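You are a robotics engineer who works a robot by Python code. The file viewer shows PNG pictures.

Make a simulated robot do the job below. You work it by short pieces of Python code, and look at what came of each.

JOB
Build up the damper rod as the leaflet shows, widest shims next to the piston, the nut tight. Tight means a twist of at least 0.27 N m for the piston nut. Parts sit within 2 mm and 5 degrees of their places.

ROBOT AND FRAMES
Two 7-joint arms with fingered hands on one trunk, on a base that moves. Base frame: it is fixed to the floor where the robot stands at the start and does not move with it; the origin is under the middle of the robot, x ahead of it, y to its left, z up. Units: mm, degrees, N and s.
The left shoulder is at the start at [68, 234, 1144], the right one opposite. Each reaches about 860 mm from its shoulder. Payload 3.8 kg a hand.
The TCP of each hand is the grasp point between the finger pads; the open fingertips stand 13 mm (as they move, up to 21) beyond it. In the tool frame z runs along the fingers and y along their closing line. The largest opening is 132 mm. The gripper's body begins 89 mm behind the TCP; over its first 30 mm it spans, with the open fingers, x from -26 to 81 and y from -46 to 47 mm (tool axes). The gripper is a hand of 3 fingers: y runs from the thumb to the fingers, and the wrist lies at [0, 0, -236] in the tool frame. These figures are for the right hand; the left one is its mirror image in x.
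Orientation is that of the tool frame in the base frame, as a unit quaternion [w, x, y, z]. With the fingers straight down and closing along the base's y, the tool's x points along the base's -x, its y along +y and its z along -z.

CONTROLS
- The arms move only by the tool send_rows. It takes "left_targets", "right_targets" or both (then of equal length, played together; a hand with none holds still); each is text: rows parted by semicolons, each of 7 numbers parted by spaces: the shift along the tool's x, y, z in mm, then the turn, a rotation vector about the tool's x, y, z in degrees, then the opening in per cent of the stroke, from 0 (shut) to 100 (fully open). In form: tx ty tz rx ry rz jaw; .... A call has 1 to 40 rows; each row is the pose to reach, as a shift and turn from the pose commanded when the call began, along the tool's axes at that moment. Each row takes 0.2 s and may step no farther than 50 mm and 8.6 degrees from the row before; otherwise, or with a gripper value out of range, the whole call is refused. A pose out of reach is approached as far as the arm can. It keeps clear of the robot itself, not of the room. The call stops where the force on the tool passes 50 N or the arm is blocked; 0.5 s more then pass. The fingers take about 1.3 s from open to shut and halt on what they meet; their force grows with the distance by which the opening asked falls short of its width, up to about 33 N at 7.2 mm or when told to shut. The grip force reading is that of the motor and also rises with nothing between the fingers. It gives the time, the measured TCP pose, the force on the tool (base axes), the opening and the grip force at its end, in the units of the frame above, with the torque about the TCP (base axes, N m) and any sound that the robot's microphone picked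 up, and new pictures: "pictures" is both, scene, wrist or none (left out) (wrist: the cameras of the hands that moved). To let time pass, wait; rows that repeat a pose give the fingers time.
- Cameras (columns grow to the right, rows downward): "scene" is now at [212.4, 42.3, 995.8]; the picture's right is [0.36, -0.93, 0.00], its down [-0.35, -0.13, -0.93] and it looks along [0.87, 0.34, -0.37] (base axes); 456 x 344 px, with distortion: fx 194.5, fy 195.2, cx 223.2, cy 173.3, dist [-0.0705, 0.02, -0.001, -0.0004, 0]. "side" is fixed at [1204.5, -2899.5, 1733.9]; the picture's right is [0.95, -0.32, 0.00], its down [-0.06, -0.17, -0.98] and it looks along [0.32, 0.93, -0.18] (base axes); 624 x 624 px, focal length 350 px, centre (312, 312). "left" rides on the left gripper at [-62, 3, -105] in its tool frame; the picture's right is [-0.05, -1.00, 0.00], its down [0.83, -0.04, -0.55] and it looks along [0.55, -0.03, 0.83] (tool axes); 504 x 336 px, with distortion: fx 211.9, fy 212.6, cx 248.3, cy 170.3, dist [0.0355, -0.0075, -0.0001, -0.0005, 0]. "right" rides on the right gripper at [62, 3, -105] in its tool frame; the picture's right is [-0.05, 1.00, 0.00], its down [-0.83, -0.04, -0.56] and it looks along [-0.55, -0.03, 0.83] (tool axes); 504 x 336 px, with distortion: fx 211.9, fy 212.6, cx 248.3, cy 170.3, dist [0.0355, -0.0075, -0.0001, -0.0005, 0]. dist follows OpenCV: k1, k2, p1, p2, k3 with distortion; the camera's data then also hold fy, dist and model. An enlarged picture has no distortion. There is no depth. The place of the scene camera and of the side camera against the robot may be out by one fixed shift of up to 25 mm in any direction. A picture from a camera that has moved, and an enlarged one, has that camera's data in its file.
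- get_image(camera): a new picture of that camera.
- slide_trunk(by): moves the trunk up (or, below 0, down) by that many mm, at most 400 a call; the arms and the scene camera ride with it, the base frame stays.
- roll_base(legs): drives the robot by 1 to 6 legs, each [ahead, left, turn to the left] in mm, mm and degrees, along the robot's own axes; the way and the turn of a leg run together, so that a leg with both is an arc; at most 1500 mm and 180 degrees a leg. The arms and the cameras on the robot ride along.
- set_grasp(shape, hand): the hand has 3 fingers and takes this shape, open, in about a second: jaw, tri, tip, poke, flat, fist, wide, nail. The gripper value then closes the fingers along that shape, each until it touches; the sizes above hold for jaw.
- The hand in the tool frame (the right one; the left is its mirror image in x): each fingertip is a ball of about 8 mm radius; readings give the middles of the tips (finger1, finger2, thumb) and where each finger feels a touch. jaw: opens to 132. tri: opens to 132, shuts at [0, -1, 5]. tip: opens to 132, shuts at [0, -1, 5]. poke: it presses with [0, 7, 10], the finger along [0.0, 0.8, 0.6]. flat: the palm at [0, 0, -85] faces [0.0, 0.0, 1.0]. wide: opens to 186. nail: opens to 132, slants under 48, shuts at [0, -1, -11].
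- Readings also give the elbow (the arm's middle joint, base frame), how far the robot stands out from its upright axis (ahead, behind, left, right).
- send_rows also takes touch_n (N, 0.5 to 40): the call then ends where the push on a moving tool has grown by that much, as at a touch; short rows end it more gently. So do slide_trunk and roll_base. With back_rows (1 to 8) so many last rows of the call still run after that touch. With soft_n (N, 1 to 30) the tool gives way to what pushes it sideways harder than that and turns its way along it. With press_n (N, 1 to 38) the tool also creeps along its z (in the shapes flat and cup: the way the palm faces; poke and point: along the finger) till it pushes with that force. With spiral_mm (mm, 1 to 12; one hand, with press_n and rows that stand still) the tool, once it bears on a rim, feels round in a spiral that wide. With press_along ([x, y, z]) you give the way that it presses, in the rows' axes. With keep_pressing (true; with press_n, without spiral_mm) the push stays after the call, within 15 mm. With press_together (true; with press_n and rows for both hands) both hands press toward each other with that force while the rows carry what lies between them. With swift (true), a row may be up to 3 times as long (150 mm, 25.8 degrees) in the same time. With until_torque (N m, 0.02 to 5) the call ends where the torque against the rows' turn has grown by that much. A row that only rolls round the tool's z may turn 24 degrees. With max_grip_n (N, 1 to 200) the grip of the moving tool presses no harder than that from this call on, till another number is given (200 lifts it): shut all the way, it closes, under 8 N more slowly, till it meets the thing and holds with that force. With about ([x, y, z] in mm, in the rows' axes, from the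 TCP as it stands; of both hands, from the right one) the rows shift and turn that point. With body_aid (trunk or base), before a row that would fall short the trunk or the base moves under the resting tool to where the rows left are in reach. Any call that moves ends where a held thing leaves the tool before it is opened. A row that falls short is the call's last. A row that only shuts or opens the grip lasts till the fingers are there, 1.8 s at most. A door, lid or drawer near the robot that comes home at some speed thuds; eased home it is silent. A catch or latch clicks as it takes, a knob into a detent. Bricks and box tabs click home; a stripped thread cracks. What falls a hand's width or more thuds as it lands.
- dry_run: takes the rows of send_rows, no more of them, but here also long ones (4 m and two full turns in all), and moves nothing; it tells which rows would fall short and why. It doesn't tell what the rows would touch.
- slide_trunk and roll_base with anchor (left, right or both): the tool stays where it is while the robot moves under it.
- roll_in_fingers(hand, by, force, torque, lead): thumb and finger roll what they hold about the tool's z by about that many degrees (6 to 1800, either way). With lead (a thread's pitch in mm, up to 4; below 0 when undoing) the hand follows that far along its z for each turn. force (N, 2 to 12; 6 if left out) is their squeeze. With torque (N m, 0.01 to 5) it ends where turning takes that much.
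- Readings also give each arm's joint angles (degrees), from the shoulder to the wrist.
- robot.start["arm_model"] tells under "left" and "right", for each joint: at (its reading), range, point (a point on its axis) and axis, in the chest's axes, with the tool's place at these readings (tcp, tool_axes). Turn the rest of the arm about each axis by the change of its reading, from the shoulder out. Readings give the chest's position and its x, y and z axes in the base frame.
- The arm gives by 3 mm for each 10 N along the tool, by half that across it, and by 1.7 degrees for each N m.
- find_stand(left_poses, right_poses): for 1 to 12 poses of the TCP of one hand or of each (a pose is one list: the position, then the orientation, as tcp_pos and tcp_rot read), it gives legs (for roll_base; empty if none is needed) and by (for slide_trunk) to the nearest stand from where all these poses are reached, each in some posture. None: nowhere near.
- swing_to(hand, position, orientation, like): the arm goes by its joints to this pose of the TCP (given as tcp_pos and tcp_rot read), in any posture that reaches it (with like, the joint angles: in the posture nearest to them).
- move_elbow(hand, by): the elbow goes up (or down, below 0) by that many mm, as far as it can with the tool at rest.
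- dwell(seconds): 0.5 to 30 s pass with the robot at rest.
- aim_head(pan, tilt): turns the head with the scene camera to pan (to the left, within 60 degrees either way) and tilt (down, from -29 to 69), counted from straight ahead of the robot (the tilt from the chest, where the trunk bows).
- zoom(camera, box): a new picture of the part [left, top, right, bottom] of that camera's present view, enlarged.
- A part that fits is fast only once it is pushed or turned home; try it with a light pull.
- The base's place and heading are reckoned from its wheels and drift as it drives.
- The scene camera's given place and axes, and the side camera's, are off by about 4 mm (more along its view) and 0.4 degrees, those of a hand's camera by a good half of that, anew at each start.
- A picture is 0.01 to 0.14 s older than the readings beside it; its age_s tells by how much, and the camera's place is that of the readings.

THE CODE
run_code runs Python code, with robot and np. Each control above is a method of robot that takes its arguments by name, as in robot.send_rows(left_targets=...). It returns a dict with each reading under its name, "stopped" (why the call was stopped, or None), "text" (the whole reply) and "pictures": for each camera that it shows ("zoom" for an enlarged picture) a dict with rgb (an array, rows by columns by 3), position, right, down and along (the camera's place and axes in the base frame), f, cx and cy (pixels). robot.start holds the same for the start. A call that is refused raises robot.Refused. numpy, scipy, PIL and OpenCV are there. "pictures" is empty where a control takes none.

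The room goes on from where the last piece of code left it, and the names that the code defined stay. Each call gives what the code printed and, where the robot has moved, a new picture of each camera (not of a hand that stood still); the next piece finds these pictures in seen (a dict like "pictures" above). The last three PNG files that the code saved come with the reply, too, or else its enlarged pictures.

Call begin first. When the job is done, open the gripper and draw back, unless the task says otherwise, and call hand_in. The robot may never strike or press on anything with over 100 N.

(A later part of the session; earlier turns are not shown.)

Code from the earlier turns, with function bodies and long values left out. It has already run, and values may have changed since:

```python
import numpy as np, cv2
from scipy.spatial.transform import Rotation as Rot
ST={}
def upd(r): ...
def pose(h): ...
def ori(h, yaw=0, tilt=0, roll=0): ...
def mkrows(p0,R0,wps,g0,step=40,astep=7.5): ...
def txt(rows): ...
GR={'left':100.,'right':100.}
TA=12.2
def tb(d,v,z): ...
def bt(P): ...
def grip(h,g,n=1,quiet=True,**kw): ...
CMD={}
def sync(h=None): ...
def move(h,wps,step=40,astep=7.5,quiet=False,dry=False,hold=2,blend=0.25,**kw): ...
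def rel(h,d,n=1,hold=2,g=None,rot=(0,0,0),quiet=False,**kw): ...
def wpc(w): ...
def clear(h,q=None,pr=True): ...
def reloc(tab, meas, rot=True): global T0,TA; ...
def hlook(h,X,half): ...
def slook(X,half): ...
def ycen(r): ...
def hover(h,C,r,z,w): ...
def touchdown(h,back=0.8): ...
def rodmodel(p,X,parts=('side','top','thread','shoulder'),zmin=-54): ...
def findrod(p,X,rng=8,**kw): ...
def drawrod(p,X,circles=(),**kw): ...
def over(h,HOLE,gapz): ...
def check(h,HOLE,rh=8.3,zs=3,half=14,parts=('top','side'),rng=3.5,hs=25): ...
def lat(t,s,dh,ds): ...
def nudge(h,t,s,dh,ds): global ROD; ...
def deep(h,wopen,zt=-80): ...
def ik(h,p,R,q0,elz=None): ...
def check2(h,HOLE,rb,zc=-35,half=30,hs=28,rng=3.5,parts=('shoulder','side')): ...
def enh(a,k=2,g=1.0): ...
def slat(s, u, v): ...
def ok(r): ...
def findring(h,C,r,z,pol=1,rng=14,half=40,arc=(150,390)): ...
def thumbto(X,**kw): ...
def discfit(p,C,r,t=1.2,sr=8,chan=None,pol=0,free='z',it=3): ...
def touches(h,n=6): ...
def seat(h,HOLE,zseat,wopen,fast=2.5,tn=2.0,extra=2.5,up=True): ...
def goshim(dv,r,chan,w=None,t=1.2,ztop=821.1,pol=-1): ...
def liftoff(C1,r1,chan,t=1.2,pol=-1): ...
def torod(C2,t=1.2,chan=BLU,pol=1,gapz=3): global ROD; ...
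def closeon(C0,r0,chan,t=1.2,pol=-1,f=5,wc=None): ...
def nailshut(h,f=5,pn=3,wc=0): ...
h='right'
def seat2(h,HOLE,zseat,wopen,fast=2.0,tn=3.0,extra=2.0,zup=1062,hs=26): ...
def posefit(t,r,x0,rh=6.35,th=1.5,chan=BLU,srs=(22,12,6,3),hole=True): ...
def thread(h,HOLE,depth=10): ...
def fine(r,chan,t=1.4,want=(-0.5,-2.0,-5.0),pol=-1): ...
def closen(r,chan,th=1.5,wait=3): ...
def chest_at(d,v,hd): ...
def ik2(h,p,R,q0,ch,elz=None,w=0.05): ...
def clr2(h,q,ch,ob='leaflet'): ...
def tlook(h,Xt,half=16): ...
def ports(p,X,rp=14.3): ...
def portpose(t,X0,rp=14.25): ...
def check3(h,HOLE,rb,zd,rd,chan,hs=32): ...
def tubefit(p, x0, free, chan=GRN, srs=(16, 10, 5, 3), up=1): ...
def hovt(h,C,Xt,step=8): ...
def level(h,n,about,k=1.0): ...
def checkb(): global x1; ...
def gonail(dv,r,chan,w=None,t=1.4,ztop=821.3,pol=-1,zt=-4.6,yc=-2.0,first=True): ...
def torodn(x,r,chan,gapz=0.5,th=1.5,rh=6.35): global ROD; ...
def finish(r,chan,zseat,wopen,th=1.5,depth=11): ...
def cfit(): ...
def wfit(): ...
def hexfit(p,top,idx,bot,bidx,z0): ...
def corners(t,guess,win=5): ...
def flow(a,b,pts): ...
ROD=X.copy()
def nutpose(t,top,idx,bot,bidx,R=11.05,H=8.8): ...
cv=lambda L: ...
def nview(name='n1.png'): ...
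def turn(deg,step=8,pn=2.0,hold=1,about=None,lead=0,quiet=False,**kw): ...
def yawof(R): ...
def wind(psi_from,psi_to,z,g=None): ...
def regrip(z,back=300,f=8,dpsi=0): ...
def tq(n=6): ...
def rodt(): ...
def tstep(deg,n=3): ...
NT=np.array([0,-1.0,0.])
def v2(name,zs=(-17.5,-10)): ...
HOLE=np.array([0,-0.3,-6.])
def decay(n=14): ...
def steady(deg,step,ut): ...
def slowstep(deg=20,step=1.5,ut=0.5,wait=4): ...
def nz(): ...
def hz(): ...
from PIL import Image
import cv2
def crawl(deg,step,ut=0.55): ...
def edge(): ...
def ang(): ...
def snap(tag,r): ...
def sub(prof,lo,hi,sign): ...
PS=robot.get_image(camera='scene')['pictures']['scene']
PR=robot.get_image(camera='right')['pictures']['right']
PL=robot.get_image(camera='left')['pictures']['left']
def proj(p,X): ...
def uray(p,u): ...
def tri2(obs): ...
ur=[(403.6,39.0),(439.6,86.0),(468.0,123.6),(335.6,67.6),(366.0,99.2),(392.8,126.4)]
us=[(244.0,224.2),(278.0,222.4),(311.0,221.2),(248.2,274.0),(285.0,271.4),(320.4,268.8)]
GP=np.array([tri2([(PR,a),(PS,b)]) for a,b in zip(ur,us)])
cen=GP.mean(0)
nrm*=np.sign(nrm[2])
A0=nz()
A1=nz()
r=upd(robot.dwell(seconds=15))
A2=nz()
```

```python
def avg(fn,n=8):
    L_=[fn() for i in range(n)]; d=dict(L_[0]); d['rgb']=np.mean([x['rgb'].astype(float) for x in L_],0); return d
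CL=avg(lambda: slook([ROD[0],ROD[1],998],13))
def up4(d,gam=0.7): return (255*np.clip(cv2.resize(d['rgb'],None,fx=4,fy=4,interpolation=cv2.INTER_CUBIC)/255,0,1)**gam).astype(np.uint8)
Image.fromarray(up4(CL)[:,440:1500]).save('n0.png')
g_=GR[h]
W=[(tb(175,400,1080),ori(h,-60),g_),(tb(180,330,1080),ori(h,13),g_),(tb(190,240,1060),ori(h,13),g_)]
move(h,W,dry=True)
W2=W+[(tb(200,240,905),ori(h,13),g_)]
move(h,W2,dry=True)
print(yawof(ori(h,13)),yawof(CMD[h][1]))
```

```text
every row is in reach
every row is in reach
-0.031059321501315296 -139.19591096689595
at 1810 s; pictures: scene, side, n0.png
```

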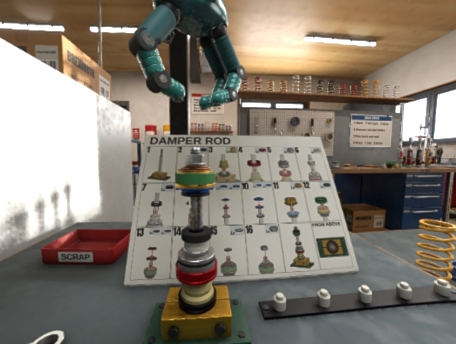

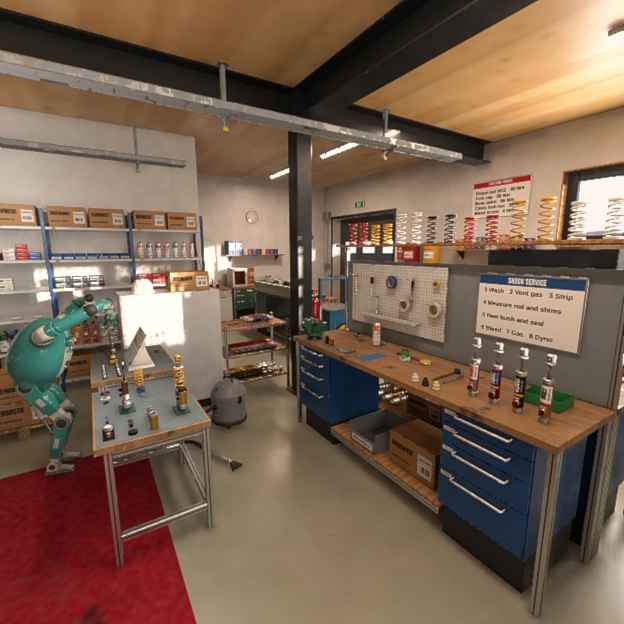

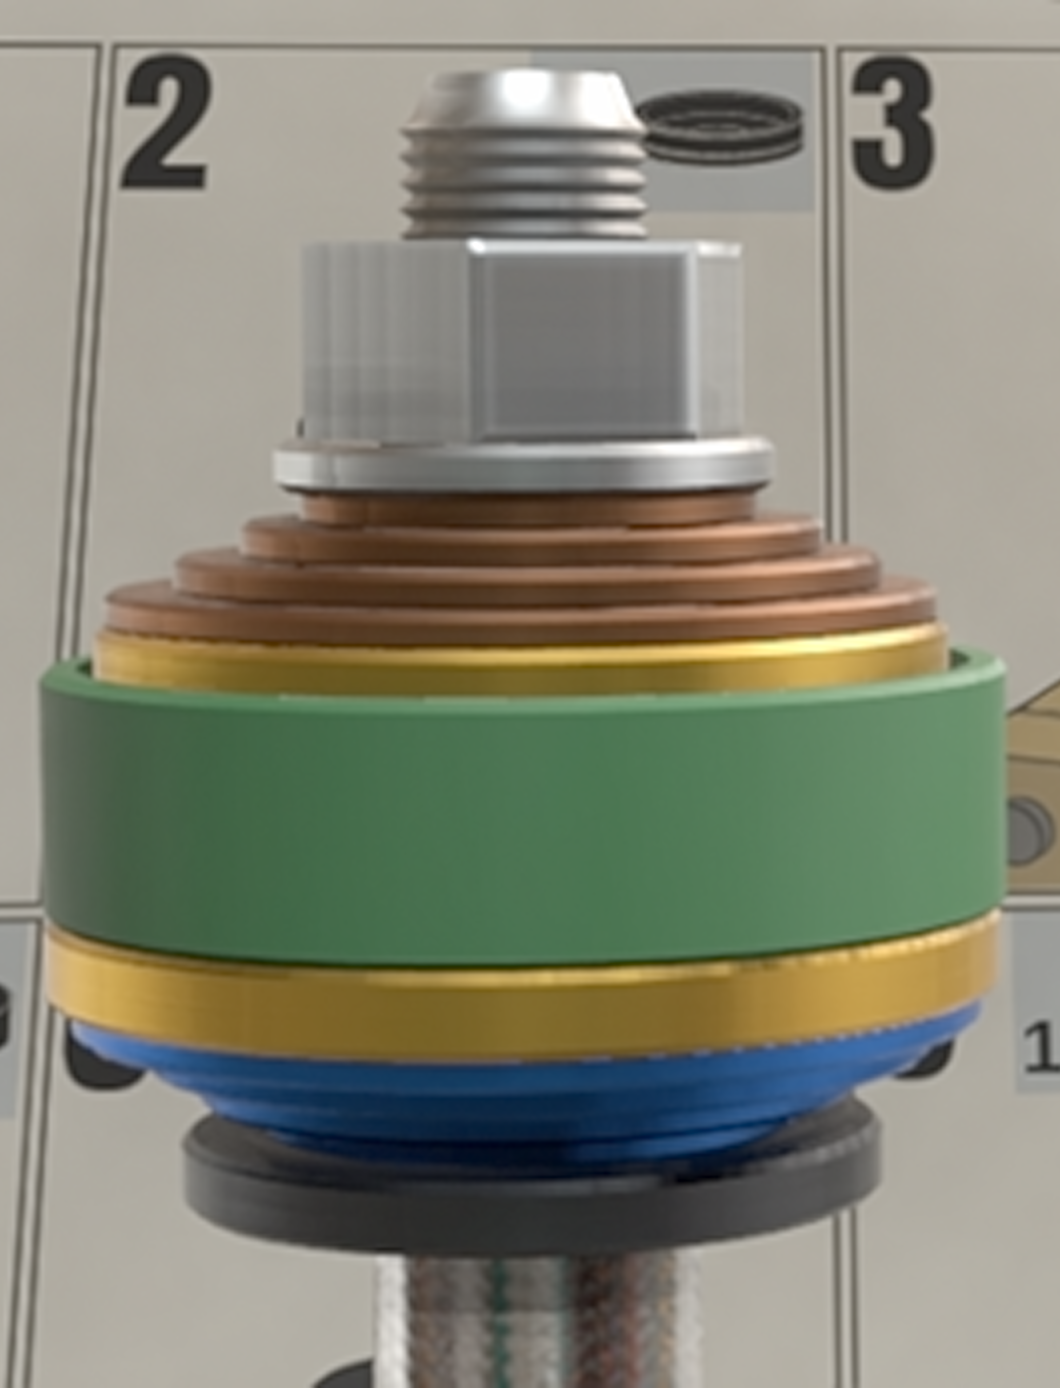

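```python
r=move(h,W); print(r['stopped']); print(clear(h))
if not r['stopped']:
    r=move(h,[(tb(195,245,960),ori(h,13),g_)],step=25); print(r['stopped']); print(clear(h))
```

```text
stop=None p=[ 589.8  123.5 1060.2] F=[0.06, -0.12, -0.05] T=[0.01, 0.03, -0.02] w=30.4 gf=0.0 q=[118.0, 55.9, -68.1, 96.6, 107.0, -100.9, -30.7] el=[  16.24    5.22 1228.8 ]
None
clear {'leaflet': (208, 'palm'), 'rod': (186, 'palm'), 'spring': (352, 'elbow')}
{'leaflet': (208, 'palm'), 'rod': (186, 'palm'), 'spring': (352, 'elbow')}
stop=None p=[595.  130.4 959.4] F=[0.17, 0.05, 0.25] T=[0.03, -0.03, 0.0] w=30.4 gf=0.1 q=[108.3, 53.7, -72.4, 100.7, 98.0, -91.6, -29.2] el=[  25.87   -0.6  1182.1 ]
None
clear {'leaflet': (154, 'palm'), 'rod': (131, 'palm'), 'spring': (299, 'elbow')}
{'leaflet': (154, 'palm'), 'rod': (131, 'palm'), 'spring': (299, 'elbow')}
at 1817 s; pictures: scene, right, side
```

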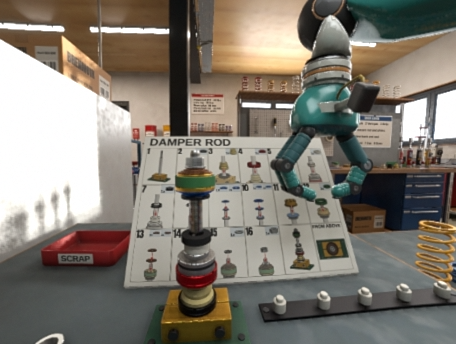

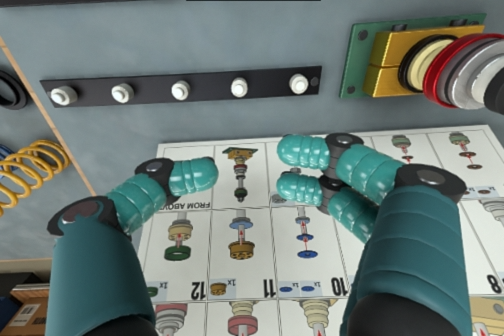

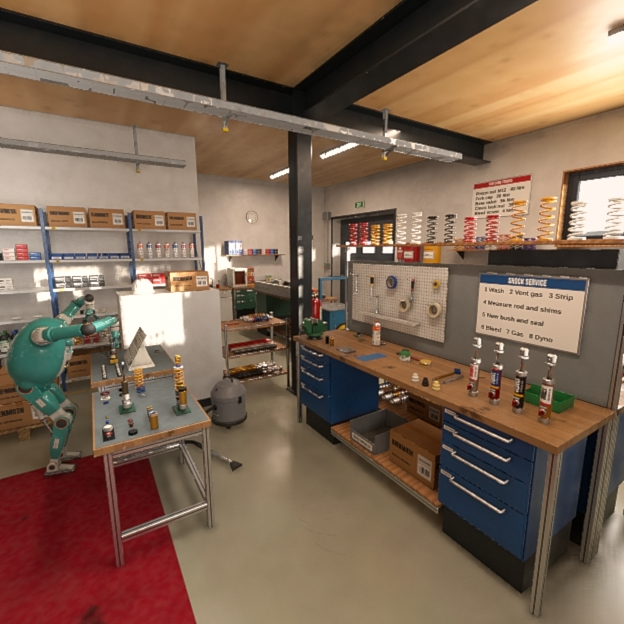

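```python
r=move(h,[(tb(205,245,892),ori(h,13),g_)],step=15,touch_n=4); print(r['stopped']); clear(h)
e1=(GP[2]+GP[5]-GP[0]-GP[3]); e1-=nrm*(e1@nrm); e1/=np.linalg.norm(e1); e2=np.cross(nrm,e1); e2*=-np.sign(e2[2])
def rect(X,w,hh,sc=30,n=8):
    X=np.array(X,float); X=X-nrm*((X-cen)@nrm)
    p=robot.get_image(camera='right')['pictures']['right']; u=proj(p,X)
    box=[float(u[0]-42),float(u[1]-28),float(u[0]+42),float(u[1]+28)]
    z=avg(lambda: robot.zoom(camera='right',box=box)['pictures']['zoom'],n)
    a,b=np.meshgrid(np.arange(-w/2,w/2,1/sc),np.arange(-hh/2,hh/2,1/sc))
    U=proj(z,X+a[...,None]*e1+b[...,None]*e2).astype(np.float32)
    o=cv2.remap(z['rgb'].astype(np.float32),U[...,0],U[...,1],cv2.INTER_LANCZOS4)
    o=(255*np.clip(o/np.percentile(o,95),0,1)**0.7).astype(np.uint8).copy()
    for y in range(0,o.shape[0],50):
        cv2.line(o,(0,y),(20,y),(255,0,0),1); cv2.putText(o,str(y),(22,y+5),cv2.FONT_HERSHEY_SIMPLEX,0.5,(255,0,0),1)
    print('dist',np.linalg.norm(X-z['position']),z['f'],u)
    return o
FIN=rect(tb(290,240,885),24,30,40)
Image.fromarray(FIN).save('n0.png')
```

```text
stop=None p=[604.2 131.7 891.3] F=[-0.39, -0.3, -0.11] T=[-0.01, -0.01, 0.05] w=30.4 gf=0.0 q=[103.4, 51.6, -76.5, 99.5, 92.2, -85.5, -29.9] el=[  29.19    3.97 1147.2 ]
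None
clear {'leaflet': (113, 'palm'), 'rod': (126, 'palm'), 'spring': (263, 'elbow')}
dist 184.44974568392297 1271.7 [247.95 243.5 ]
at 1820 s; pictures: scene, right, side, n0.png
```

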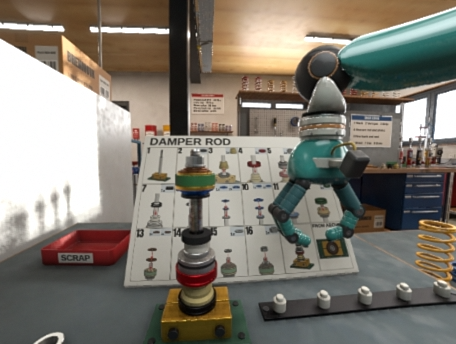

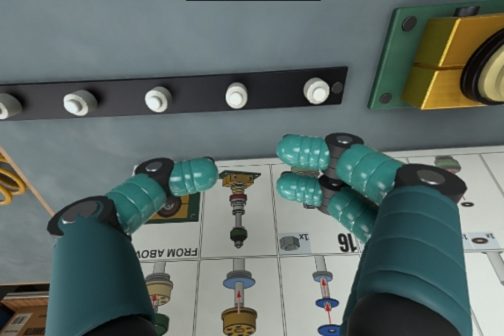

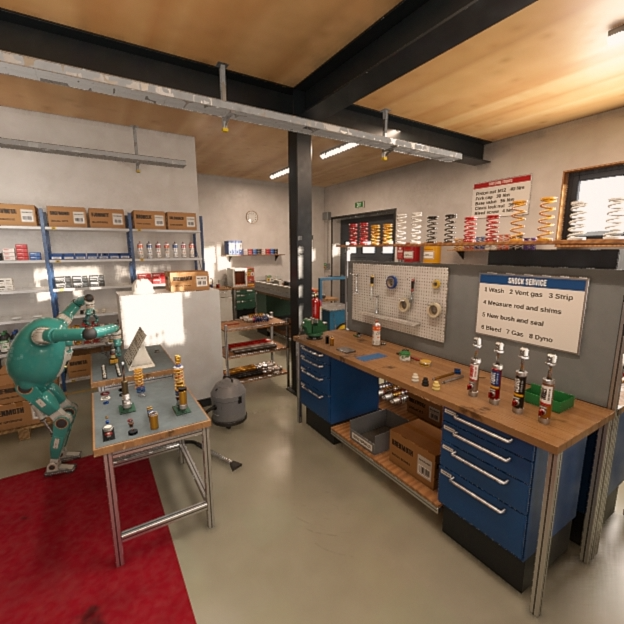

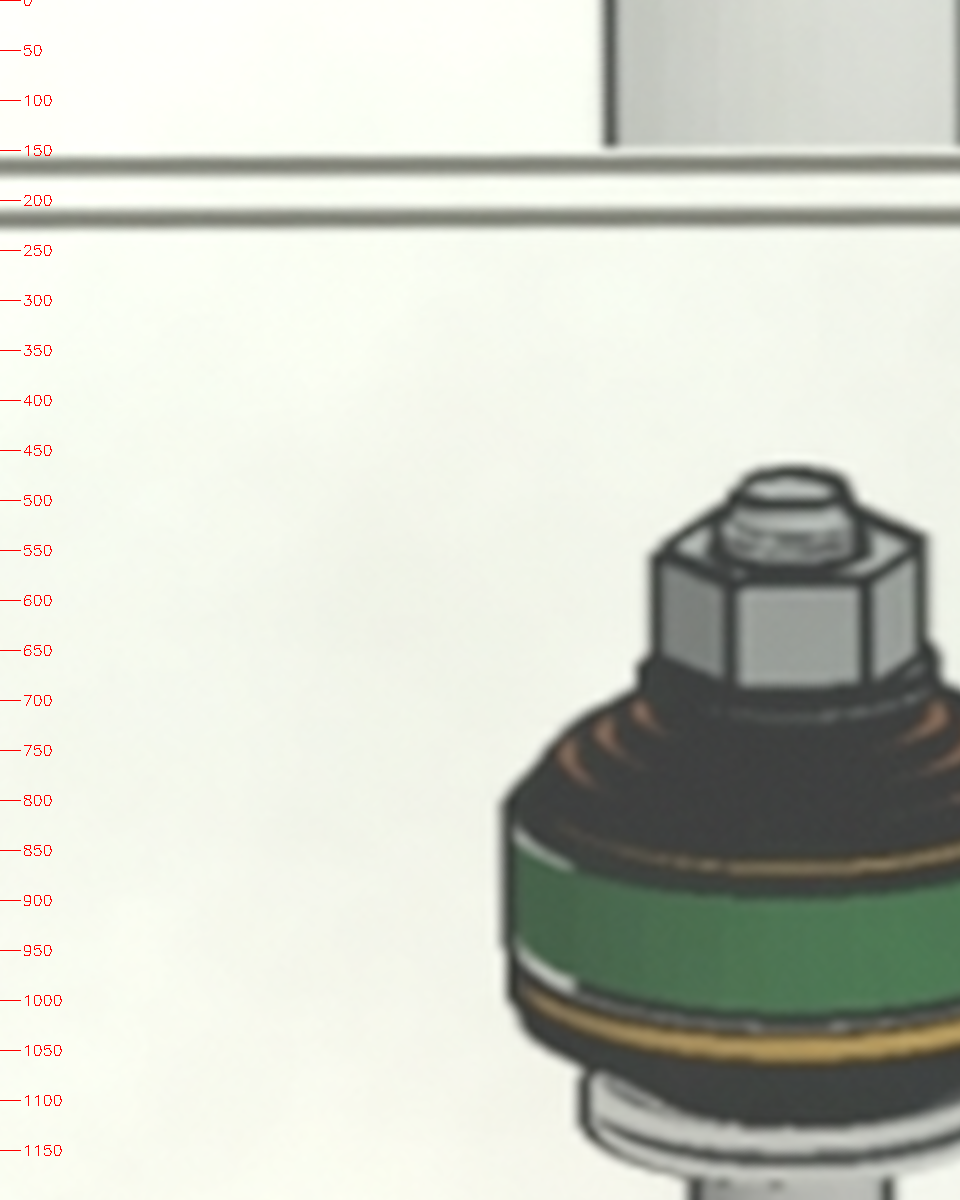

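```python
FIN=rect(tb(288,234,880),24,26,40)
Image.fromarray(FIN).save('n0.png')
r=move(h,[(tb(198,298,892),ori(h,13),g_)],step=15,touch_n=4); print(r['stopped']); clear(h)
P16=rect(tb(268,303,847),32,46,28)
Image.fromarray(P16).save('n1.png')
```

```text
dist 185.70153440941175 1269.9 [240.6  236.99]
stop=None p=[586.2 183.  892.2] F=[0.15, 0.48, -0.12] T=[0.03, 0.04, 0.03] w=30.4 gf=0.1 q=[105.0, 44.3, -76.2, 98.4, 91.6, -86.4, -23.5] el=[  54.42   38.47 1149.5 ]
None
clear {'leaflet': (119, 'palm'), 'rod': (72, 'palm'), 'spring': (276, 'elbow')}
dist 200.66410325188653 1262.6 [257.77 198.25]
at 1823 s; pictures: scene, right, side, n0.png, n1.png
```

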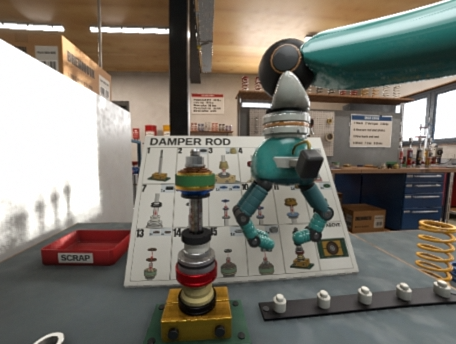

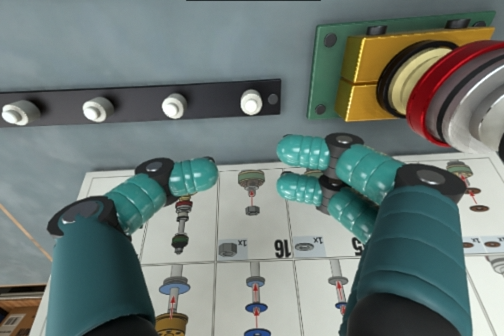

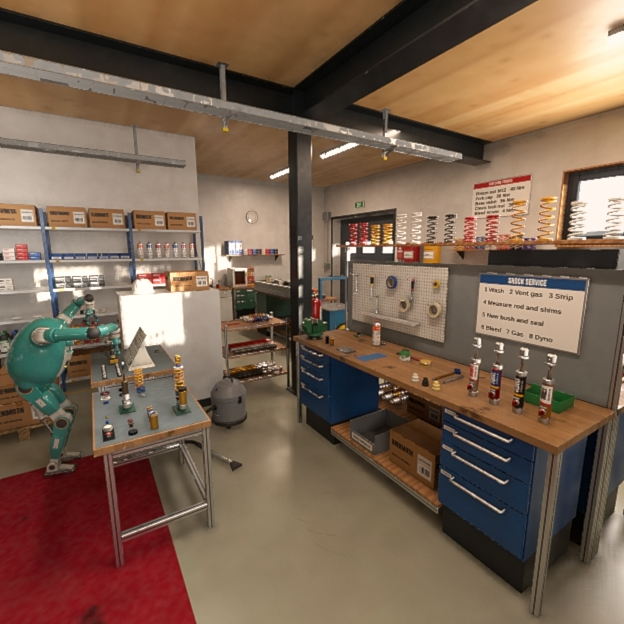

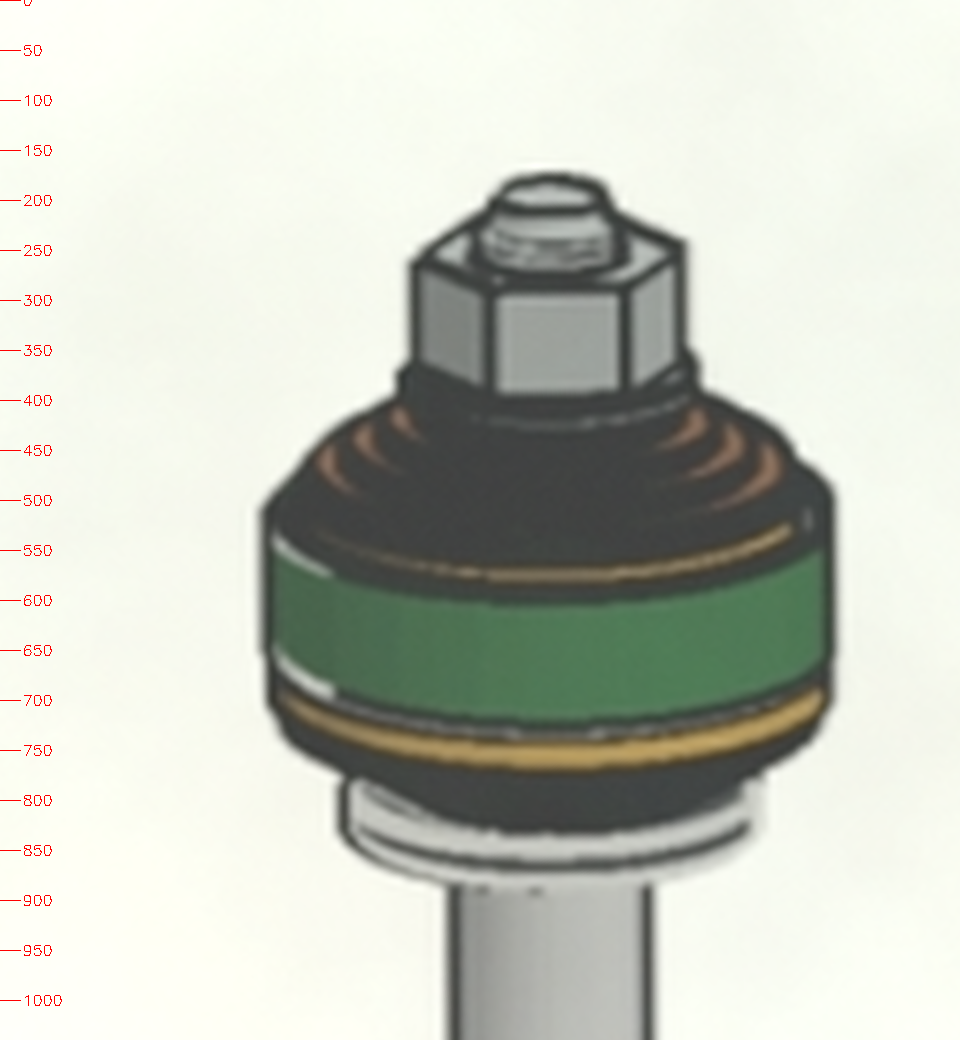

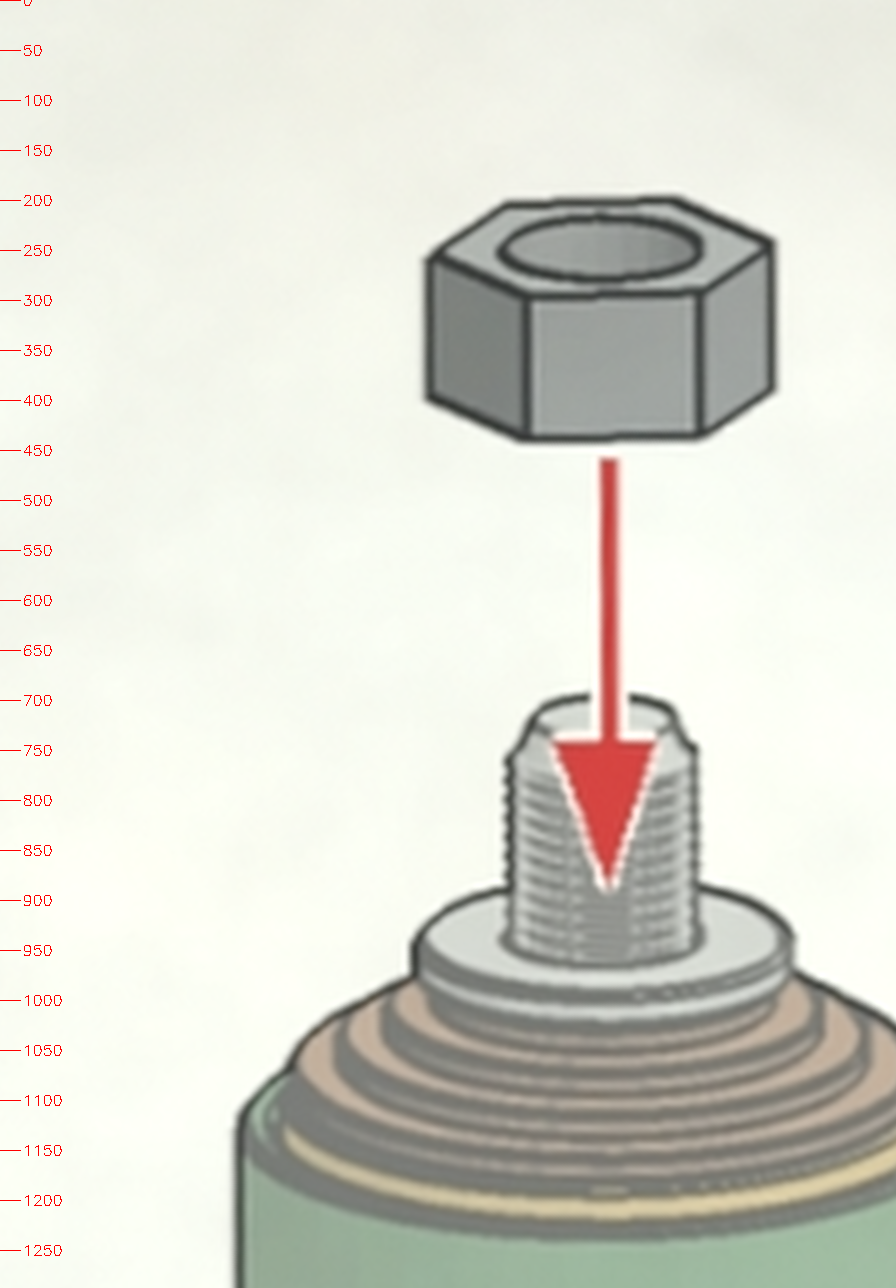

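```python
r=move(h,[(tb(215,262,950),ori(h,13),g_)],step=15,touch_n=4); print(r['stopped']); clear(h)
P11=rect(tb(312,236,925),40,50,22)
Image.fromarray(P11).save('n0.png')
```

```text
stop=None p=[611.3 149.7 950.9] F=[-0.07, 0.23, -0.03] T=[-0.01, -0.01, -0.01] w=30.4 gf=0.0 q=[109.1, 49.8, -73.5, 95.5, 97.1, -91.1, -30.4] el=[  37.28   21.19 1174.5 ]
None
clear {'leaflet': (132, 'palm'), 'rod': (119, 'palm'), 'spring': (296, 'elbow')}
dist 206.802040608304 1269.9 [227.48 237.12]
at 1826 s; pictures: scene, right, side, n0.png
```

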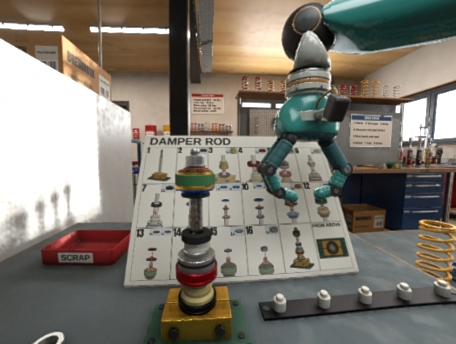

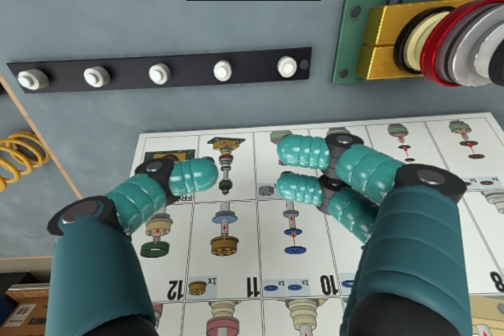

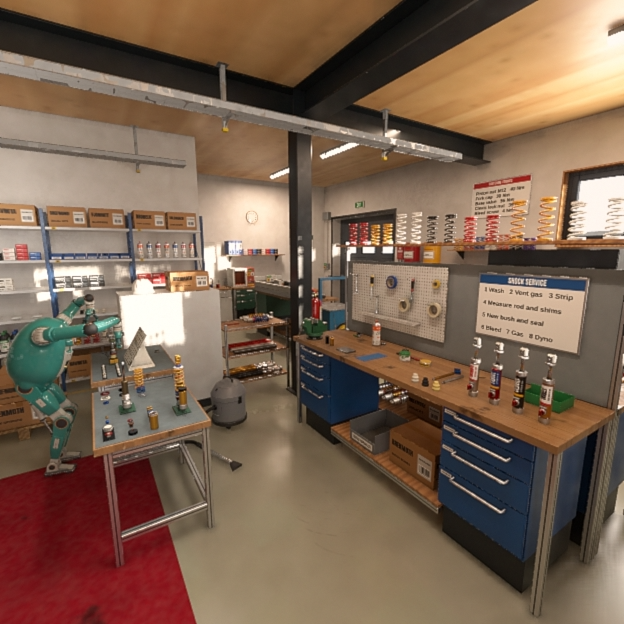

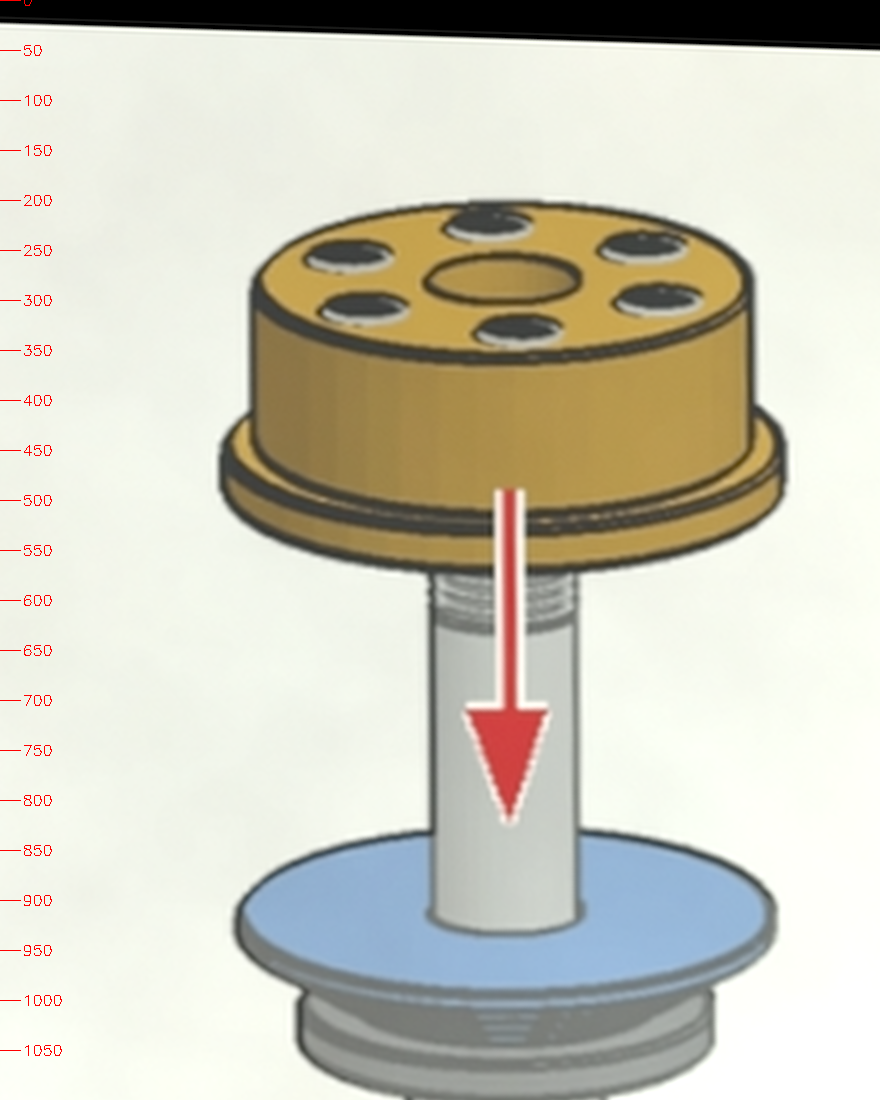

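```python
r=move(h,[(tb(195,255,1075),ori(h,13),g_),(tb(173.3,415.5,1075),ori(h,13),g_)]); print(r['stopped']); clear(h)
```

```text
stop=None p=[ 536.7  289.1 1074.7] F=[0.06, 0.19, 0.02] T=[0.01, -0.03, -0.02] w=30.4 gf=0.1 q=[126.7, 30.9, -69.1, 84.1, 108.0, -99.7, -16.6] el=[  66.04  141.91 1251.8 ]
None
clear {'leaflet': (227, 'palm'), 'rod': (132, 'palm'), 'spring': (395, 'elbow')}
at 1829 s; pictures: scene, right, side
```

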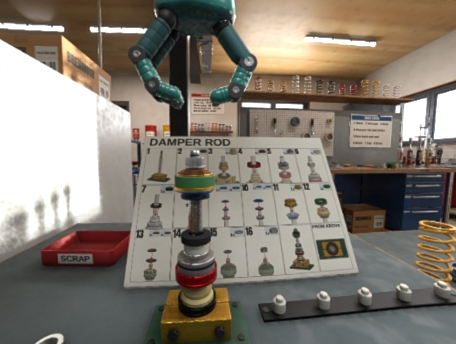

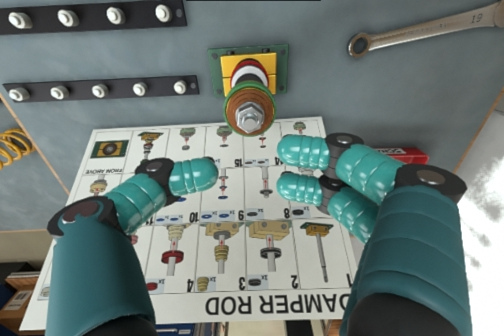

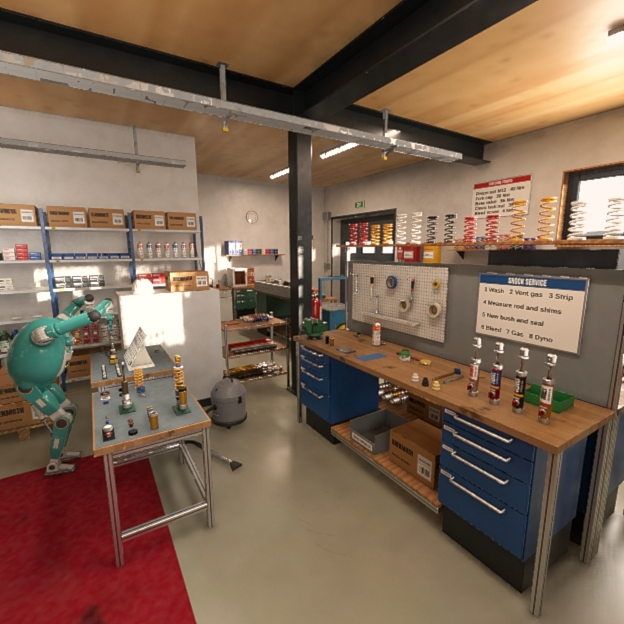

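```python
print(NT,HOLE,TA)
wind(0,-131,1040)
p=np.array([ROD[0],ROD[1],0])-CMD[h][1]@np.array([0,-0.3,0]); p[2]=1008.5
r=rel(h,p-CMD[h][0],n=8,touch_n=3); sync(h)
v2('n0.png')
print(ST['right_joint angles'],yawof(CMD[h][1]))
```

```text
[ 0. -1.  0.] [ 0.  -0.3 -6. ] 13.031059321501317
stop=None p=[ 535.6  291.9 1039.9] F=[-0.01, 0.39, -0.01] T=[0.01, -0.01, 0.0] w=30.4 gf=0.2
stop=None p=[ 535.   291.6 1008.7] F=[-0.16, 0.24, 0.01] T=[-0.01, -0.02, 0.01] w=30.4 gf=0.1
[131.4, 32.2, -86.9, 89.4, 113.8, -82.8, 113.0] -130.7694103157808
at 1836 s; pictures: scene, right, side, n0.png
```

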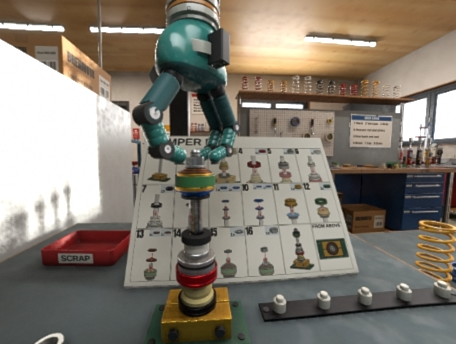

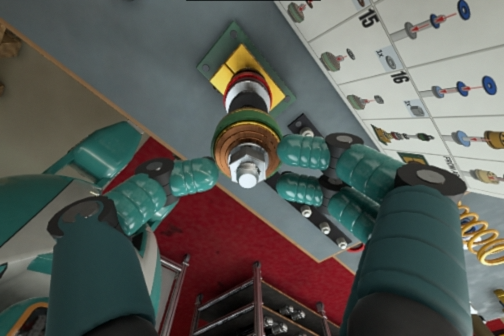

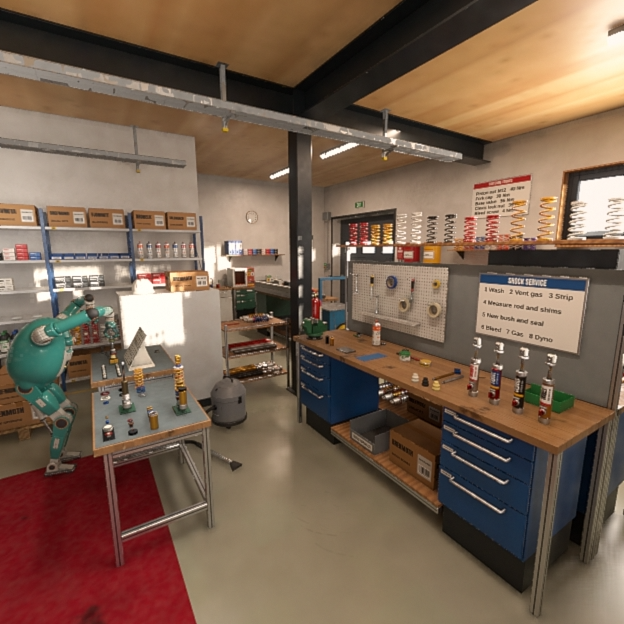

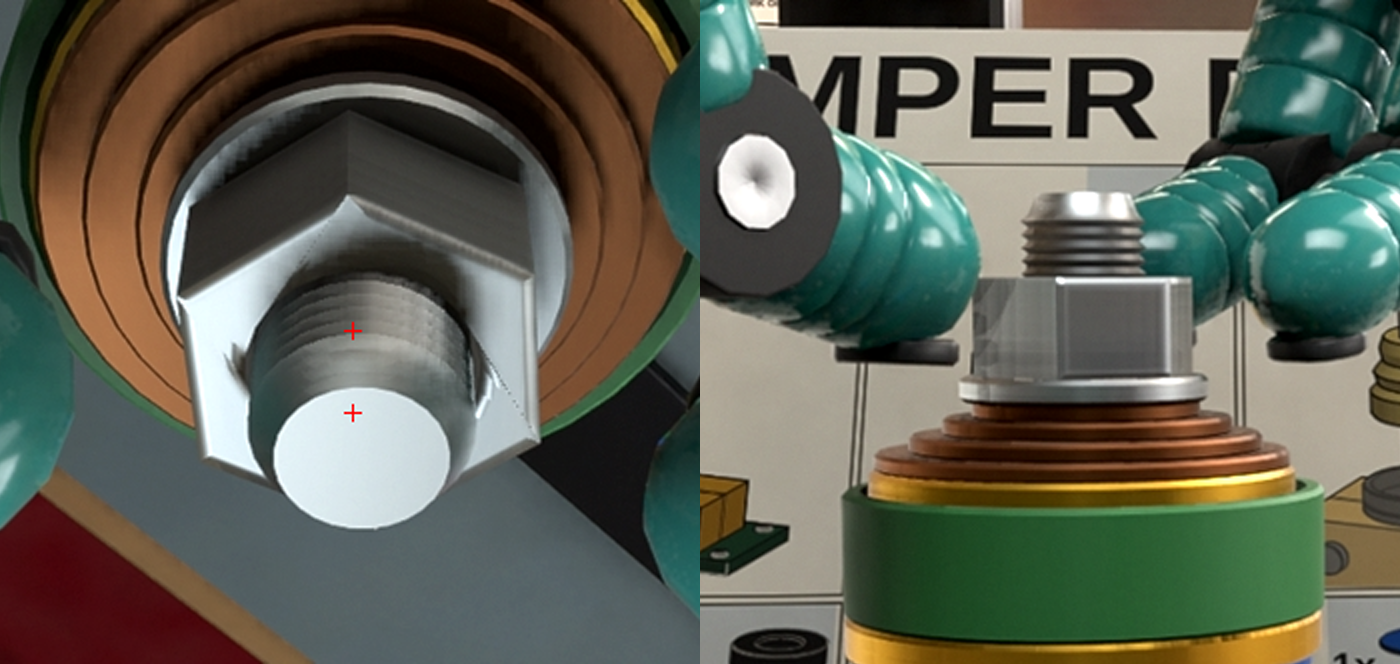

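```python
rel(h,[0,0,-0.6],n=1); 
r=grip(h,0,n=4,max_grip_n=12); r=grip(h,0,n=6,max_grip_n=32); r=upd(robot.dwell(seconds=2)); sync(h)
print(r['right_finger_force'],r['right_mean force'],r['right_ft_torque'],r.get('right_touch'),r['right_fingertips'])
def meas():
    s=avg(lambda: slook([ROD[0],ROD[1],1010],12),3); return s
def seg(deg,step=3,lead=1.4,ut=0.6):
    ax=CMD[h][1].T@np.array([0,0,-1.]); n=max(1,int(round(abs(deg)/step))); rows=[np.r_[ax*lead*deg/360*i/n,ax*deg*i/n,GR[h]] for i in range(1,n+1)]
    r=upd(robot.send_rows(right_targets=txt(rows),about=[float(x) for x in HOLE],until_torque=ut))
    if r['stopped']: sync(h)
    else:
        p0,R0=CMD[h]; Rn=R0@Rot.from_rotvec(np.radians(ax*deg)).as_matrix(); CMD[h]=(p0+R0@HOLE-Rn@HOLE+np.array([0,0,-lead*deg/360]),Rn)
    print(f"psi {yawof(pose(h)[1]):.1f} z {pose(h)[0][2]:.1f} Tz {r['right_ft_torque'][2]} F {r['right_force']} gf {r['right_finger_force']} w {r['right_grip_width']} q7 {r['right_joint angles'][6]} stop {r['stopped']} heard {r.get('heard')}")
    return r
if r['right_finger_force']>28:
    for i in range(3):
        r=seg(-20)
        if r['stopped']: break
    print(decay(6)[:,1])
v2('n0.png')
```

```text
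stop=None p=[ 535.   291.7 1008.8] F=[0.06, -0.12, 0.38] T=[-0.02, 0.02, 0.0] w=30.4 gf=0.0
32.4 [2.65, 0.3, 1.33] [0.02, -0.02, 0.07] [[7.6, 1.9, -3.8], [-9.0, 10.4, -4.5], [1.5, -8.5, -6.2]] [[13.0, 7.7, -9.8], [-12.1, 16.0, -10.0], [-0.1, -15.2, -12.3]]
psi -111.6 z 1009.2 Tz -0.27 F [-2.0, 4.2, 1.4] gf 31.8 w 2.3 q7 94.9 stop None heard None
psi -91.6 z 1008.6 Tz -0.19 F [-7.5, -4.5, 1.9] gf 31.5 w 2.9 q7 75.4 stop None heard None
psi -71.6 z 1009.9 Tz -0.14 F [-3.5, -6.0, 0.5] gf 32.1 w 2.3 q7 55.9 stop None heard None
[-0.17 -0.11 -0.09 -0.12 -0.1  -0.08]
at 1850 s; pictures: scene, right, side, n0.png
```

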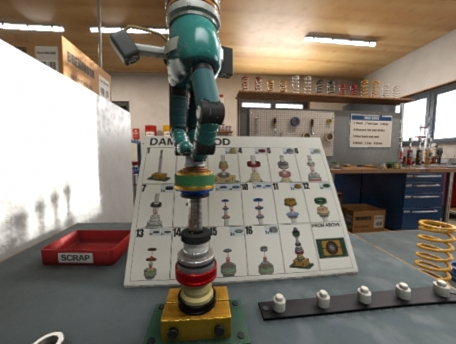

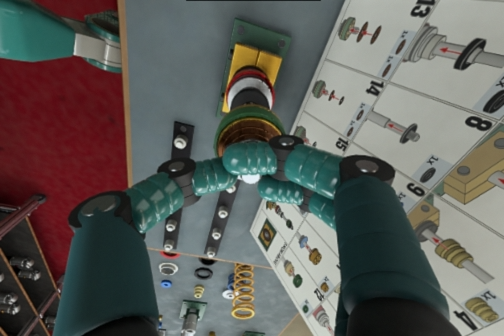

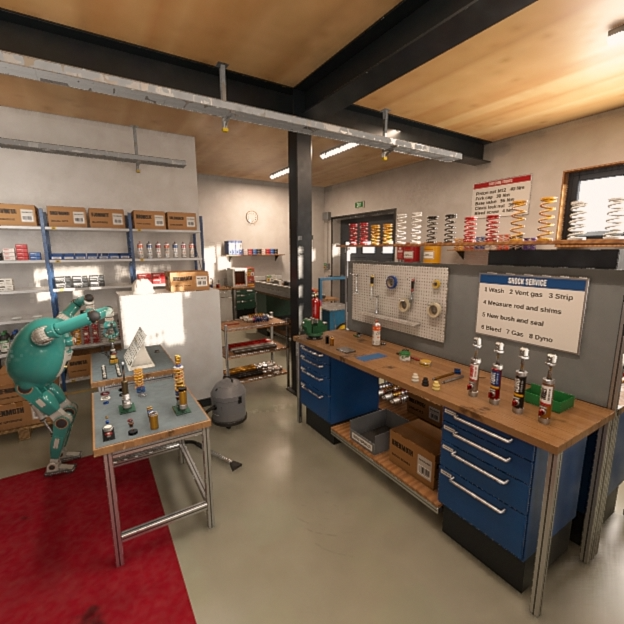

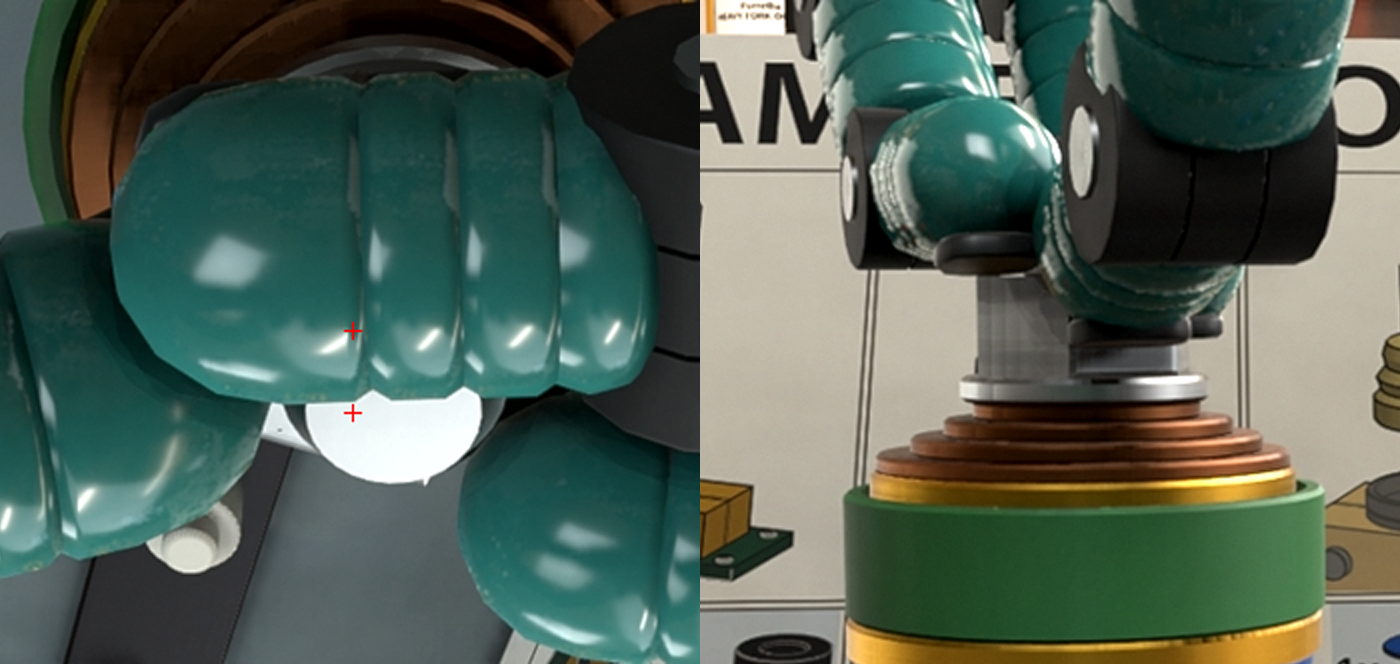

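```python
grip(h,wpc(30),n=4); sync(h)
r=upd(robot.dwell(seconds=1))
print(r['right_fingertips'],r['right_mean force'],pose(h)[0])
v2('n0.png')
```

```text
[[11.9, 22.7, -11.3], [-11.7, 23.3, -9.9], [-0.8, -25.1, -11.7]] [0.08, -0.01, 0.25] [ 532.1  288.5 1009.9]
at 1854 s; pictures: scene, right, side, n0.png
```

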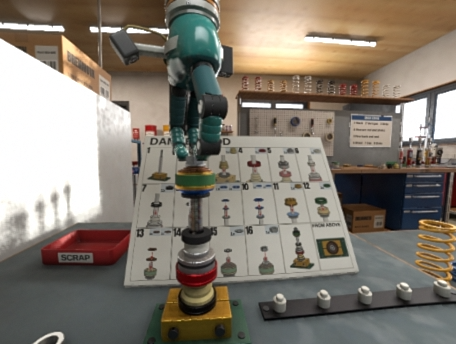

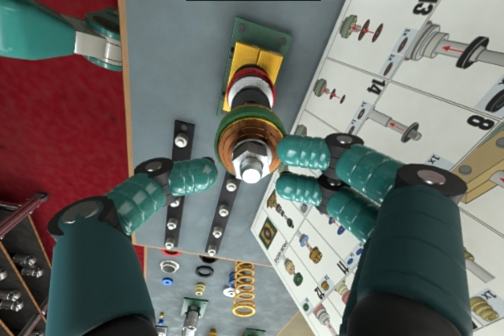

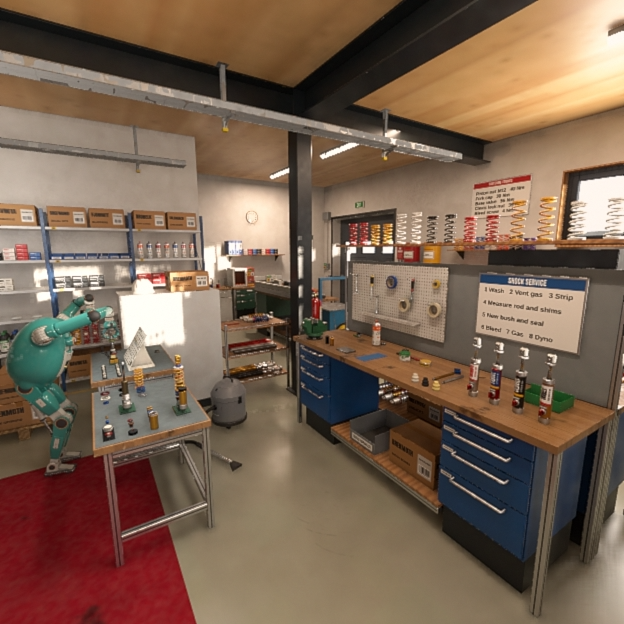

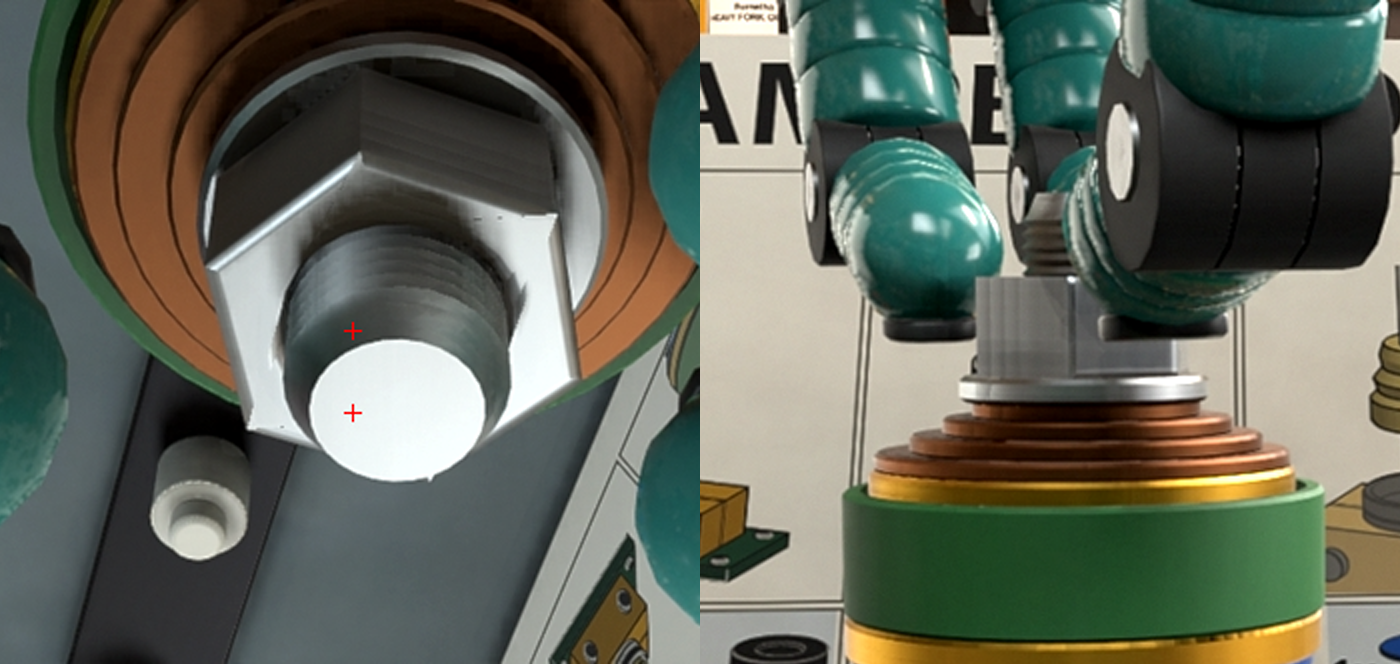

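```python
def tipxy(zt):
    t=tlook(h,[0,-1,-10],18); g=t['rgb'].astype(float).mean(2)
    from scipy import ndimage as ni
    gs=ni.gaussian_filter(g,1.0)
    gm=np.hypot(ni.sobel(gs,0),ni.sobel(gs,1))
    th=np.linspace(0,2*np.pi,60,endpoint=False); best=(-1,None)
    def sc(x,y,r=4.45):
        U=proj(t,np.c_[x+r*np.cos(th),y+r*np.sin(th),np.full(60,zt)])
        return np.minimum(ni.map_coordinates(gm,[U[:,1],U[:,0]],order=1,mode='nearest'),150).mean()
    for x in np.arange(-5,5,0.15):
        for y in np.arange(-5,5,0.15):
            v=sc(x,y)
            if v>best[0]: best=(v,(x,y))
    return np.array(best[1]),round(best[0])
def centre(zt,dz=0,tgt=(0,-0.3)):
    xy,q=tipxy(zt); d=xy-np.array(tgt); print('tip',xy,q)
    sync(h); rel(h,CMD[h][1]@np.r_[d,0]+[0,0,dz],n=2,touch_n=3,quiet=True); sync(h)
turn(-5,step=5,pn=0,hold=1,quiet=True)
centre(-14.8,-3.0)
print(tipxy(-17.8),pose(h)[0])
v2('n0.png')
```

```text
tip [-5.  -2.9] 82
(array([-0.35,  0.7 ]), 77) [ 535.   287.7 1005.5]
at 1855 s; pictures: scene, right, side, n0.png
```

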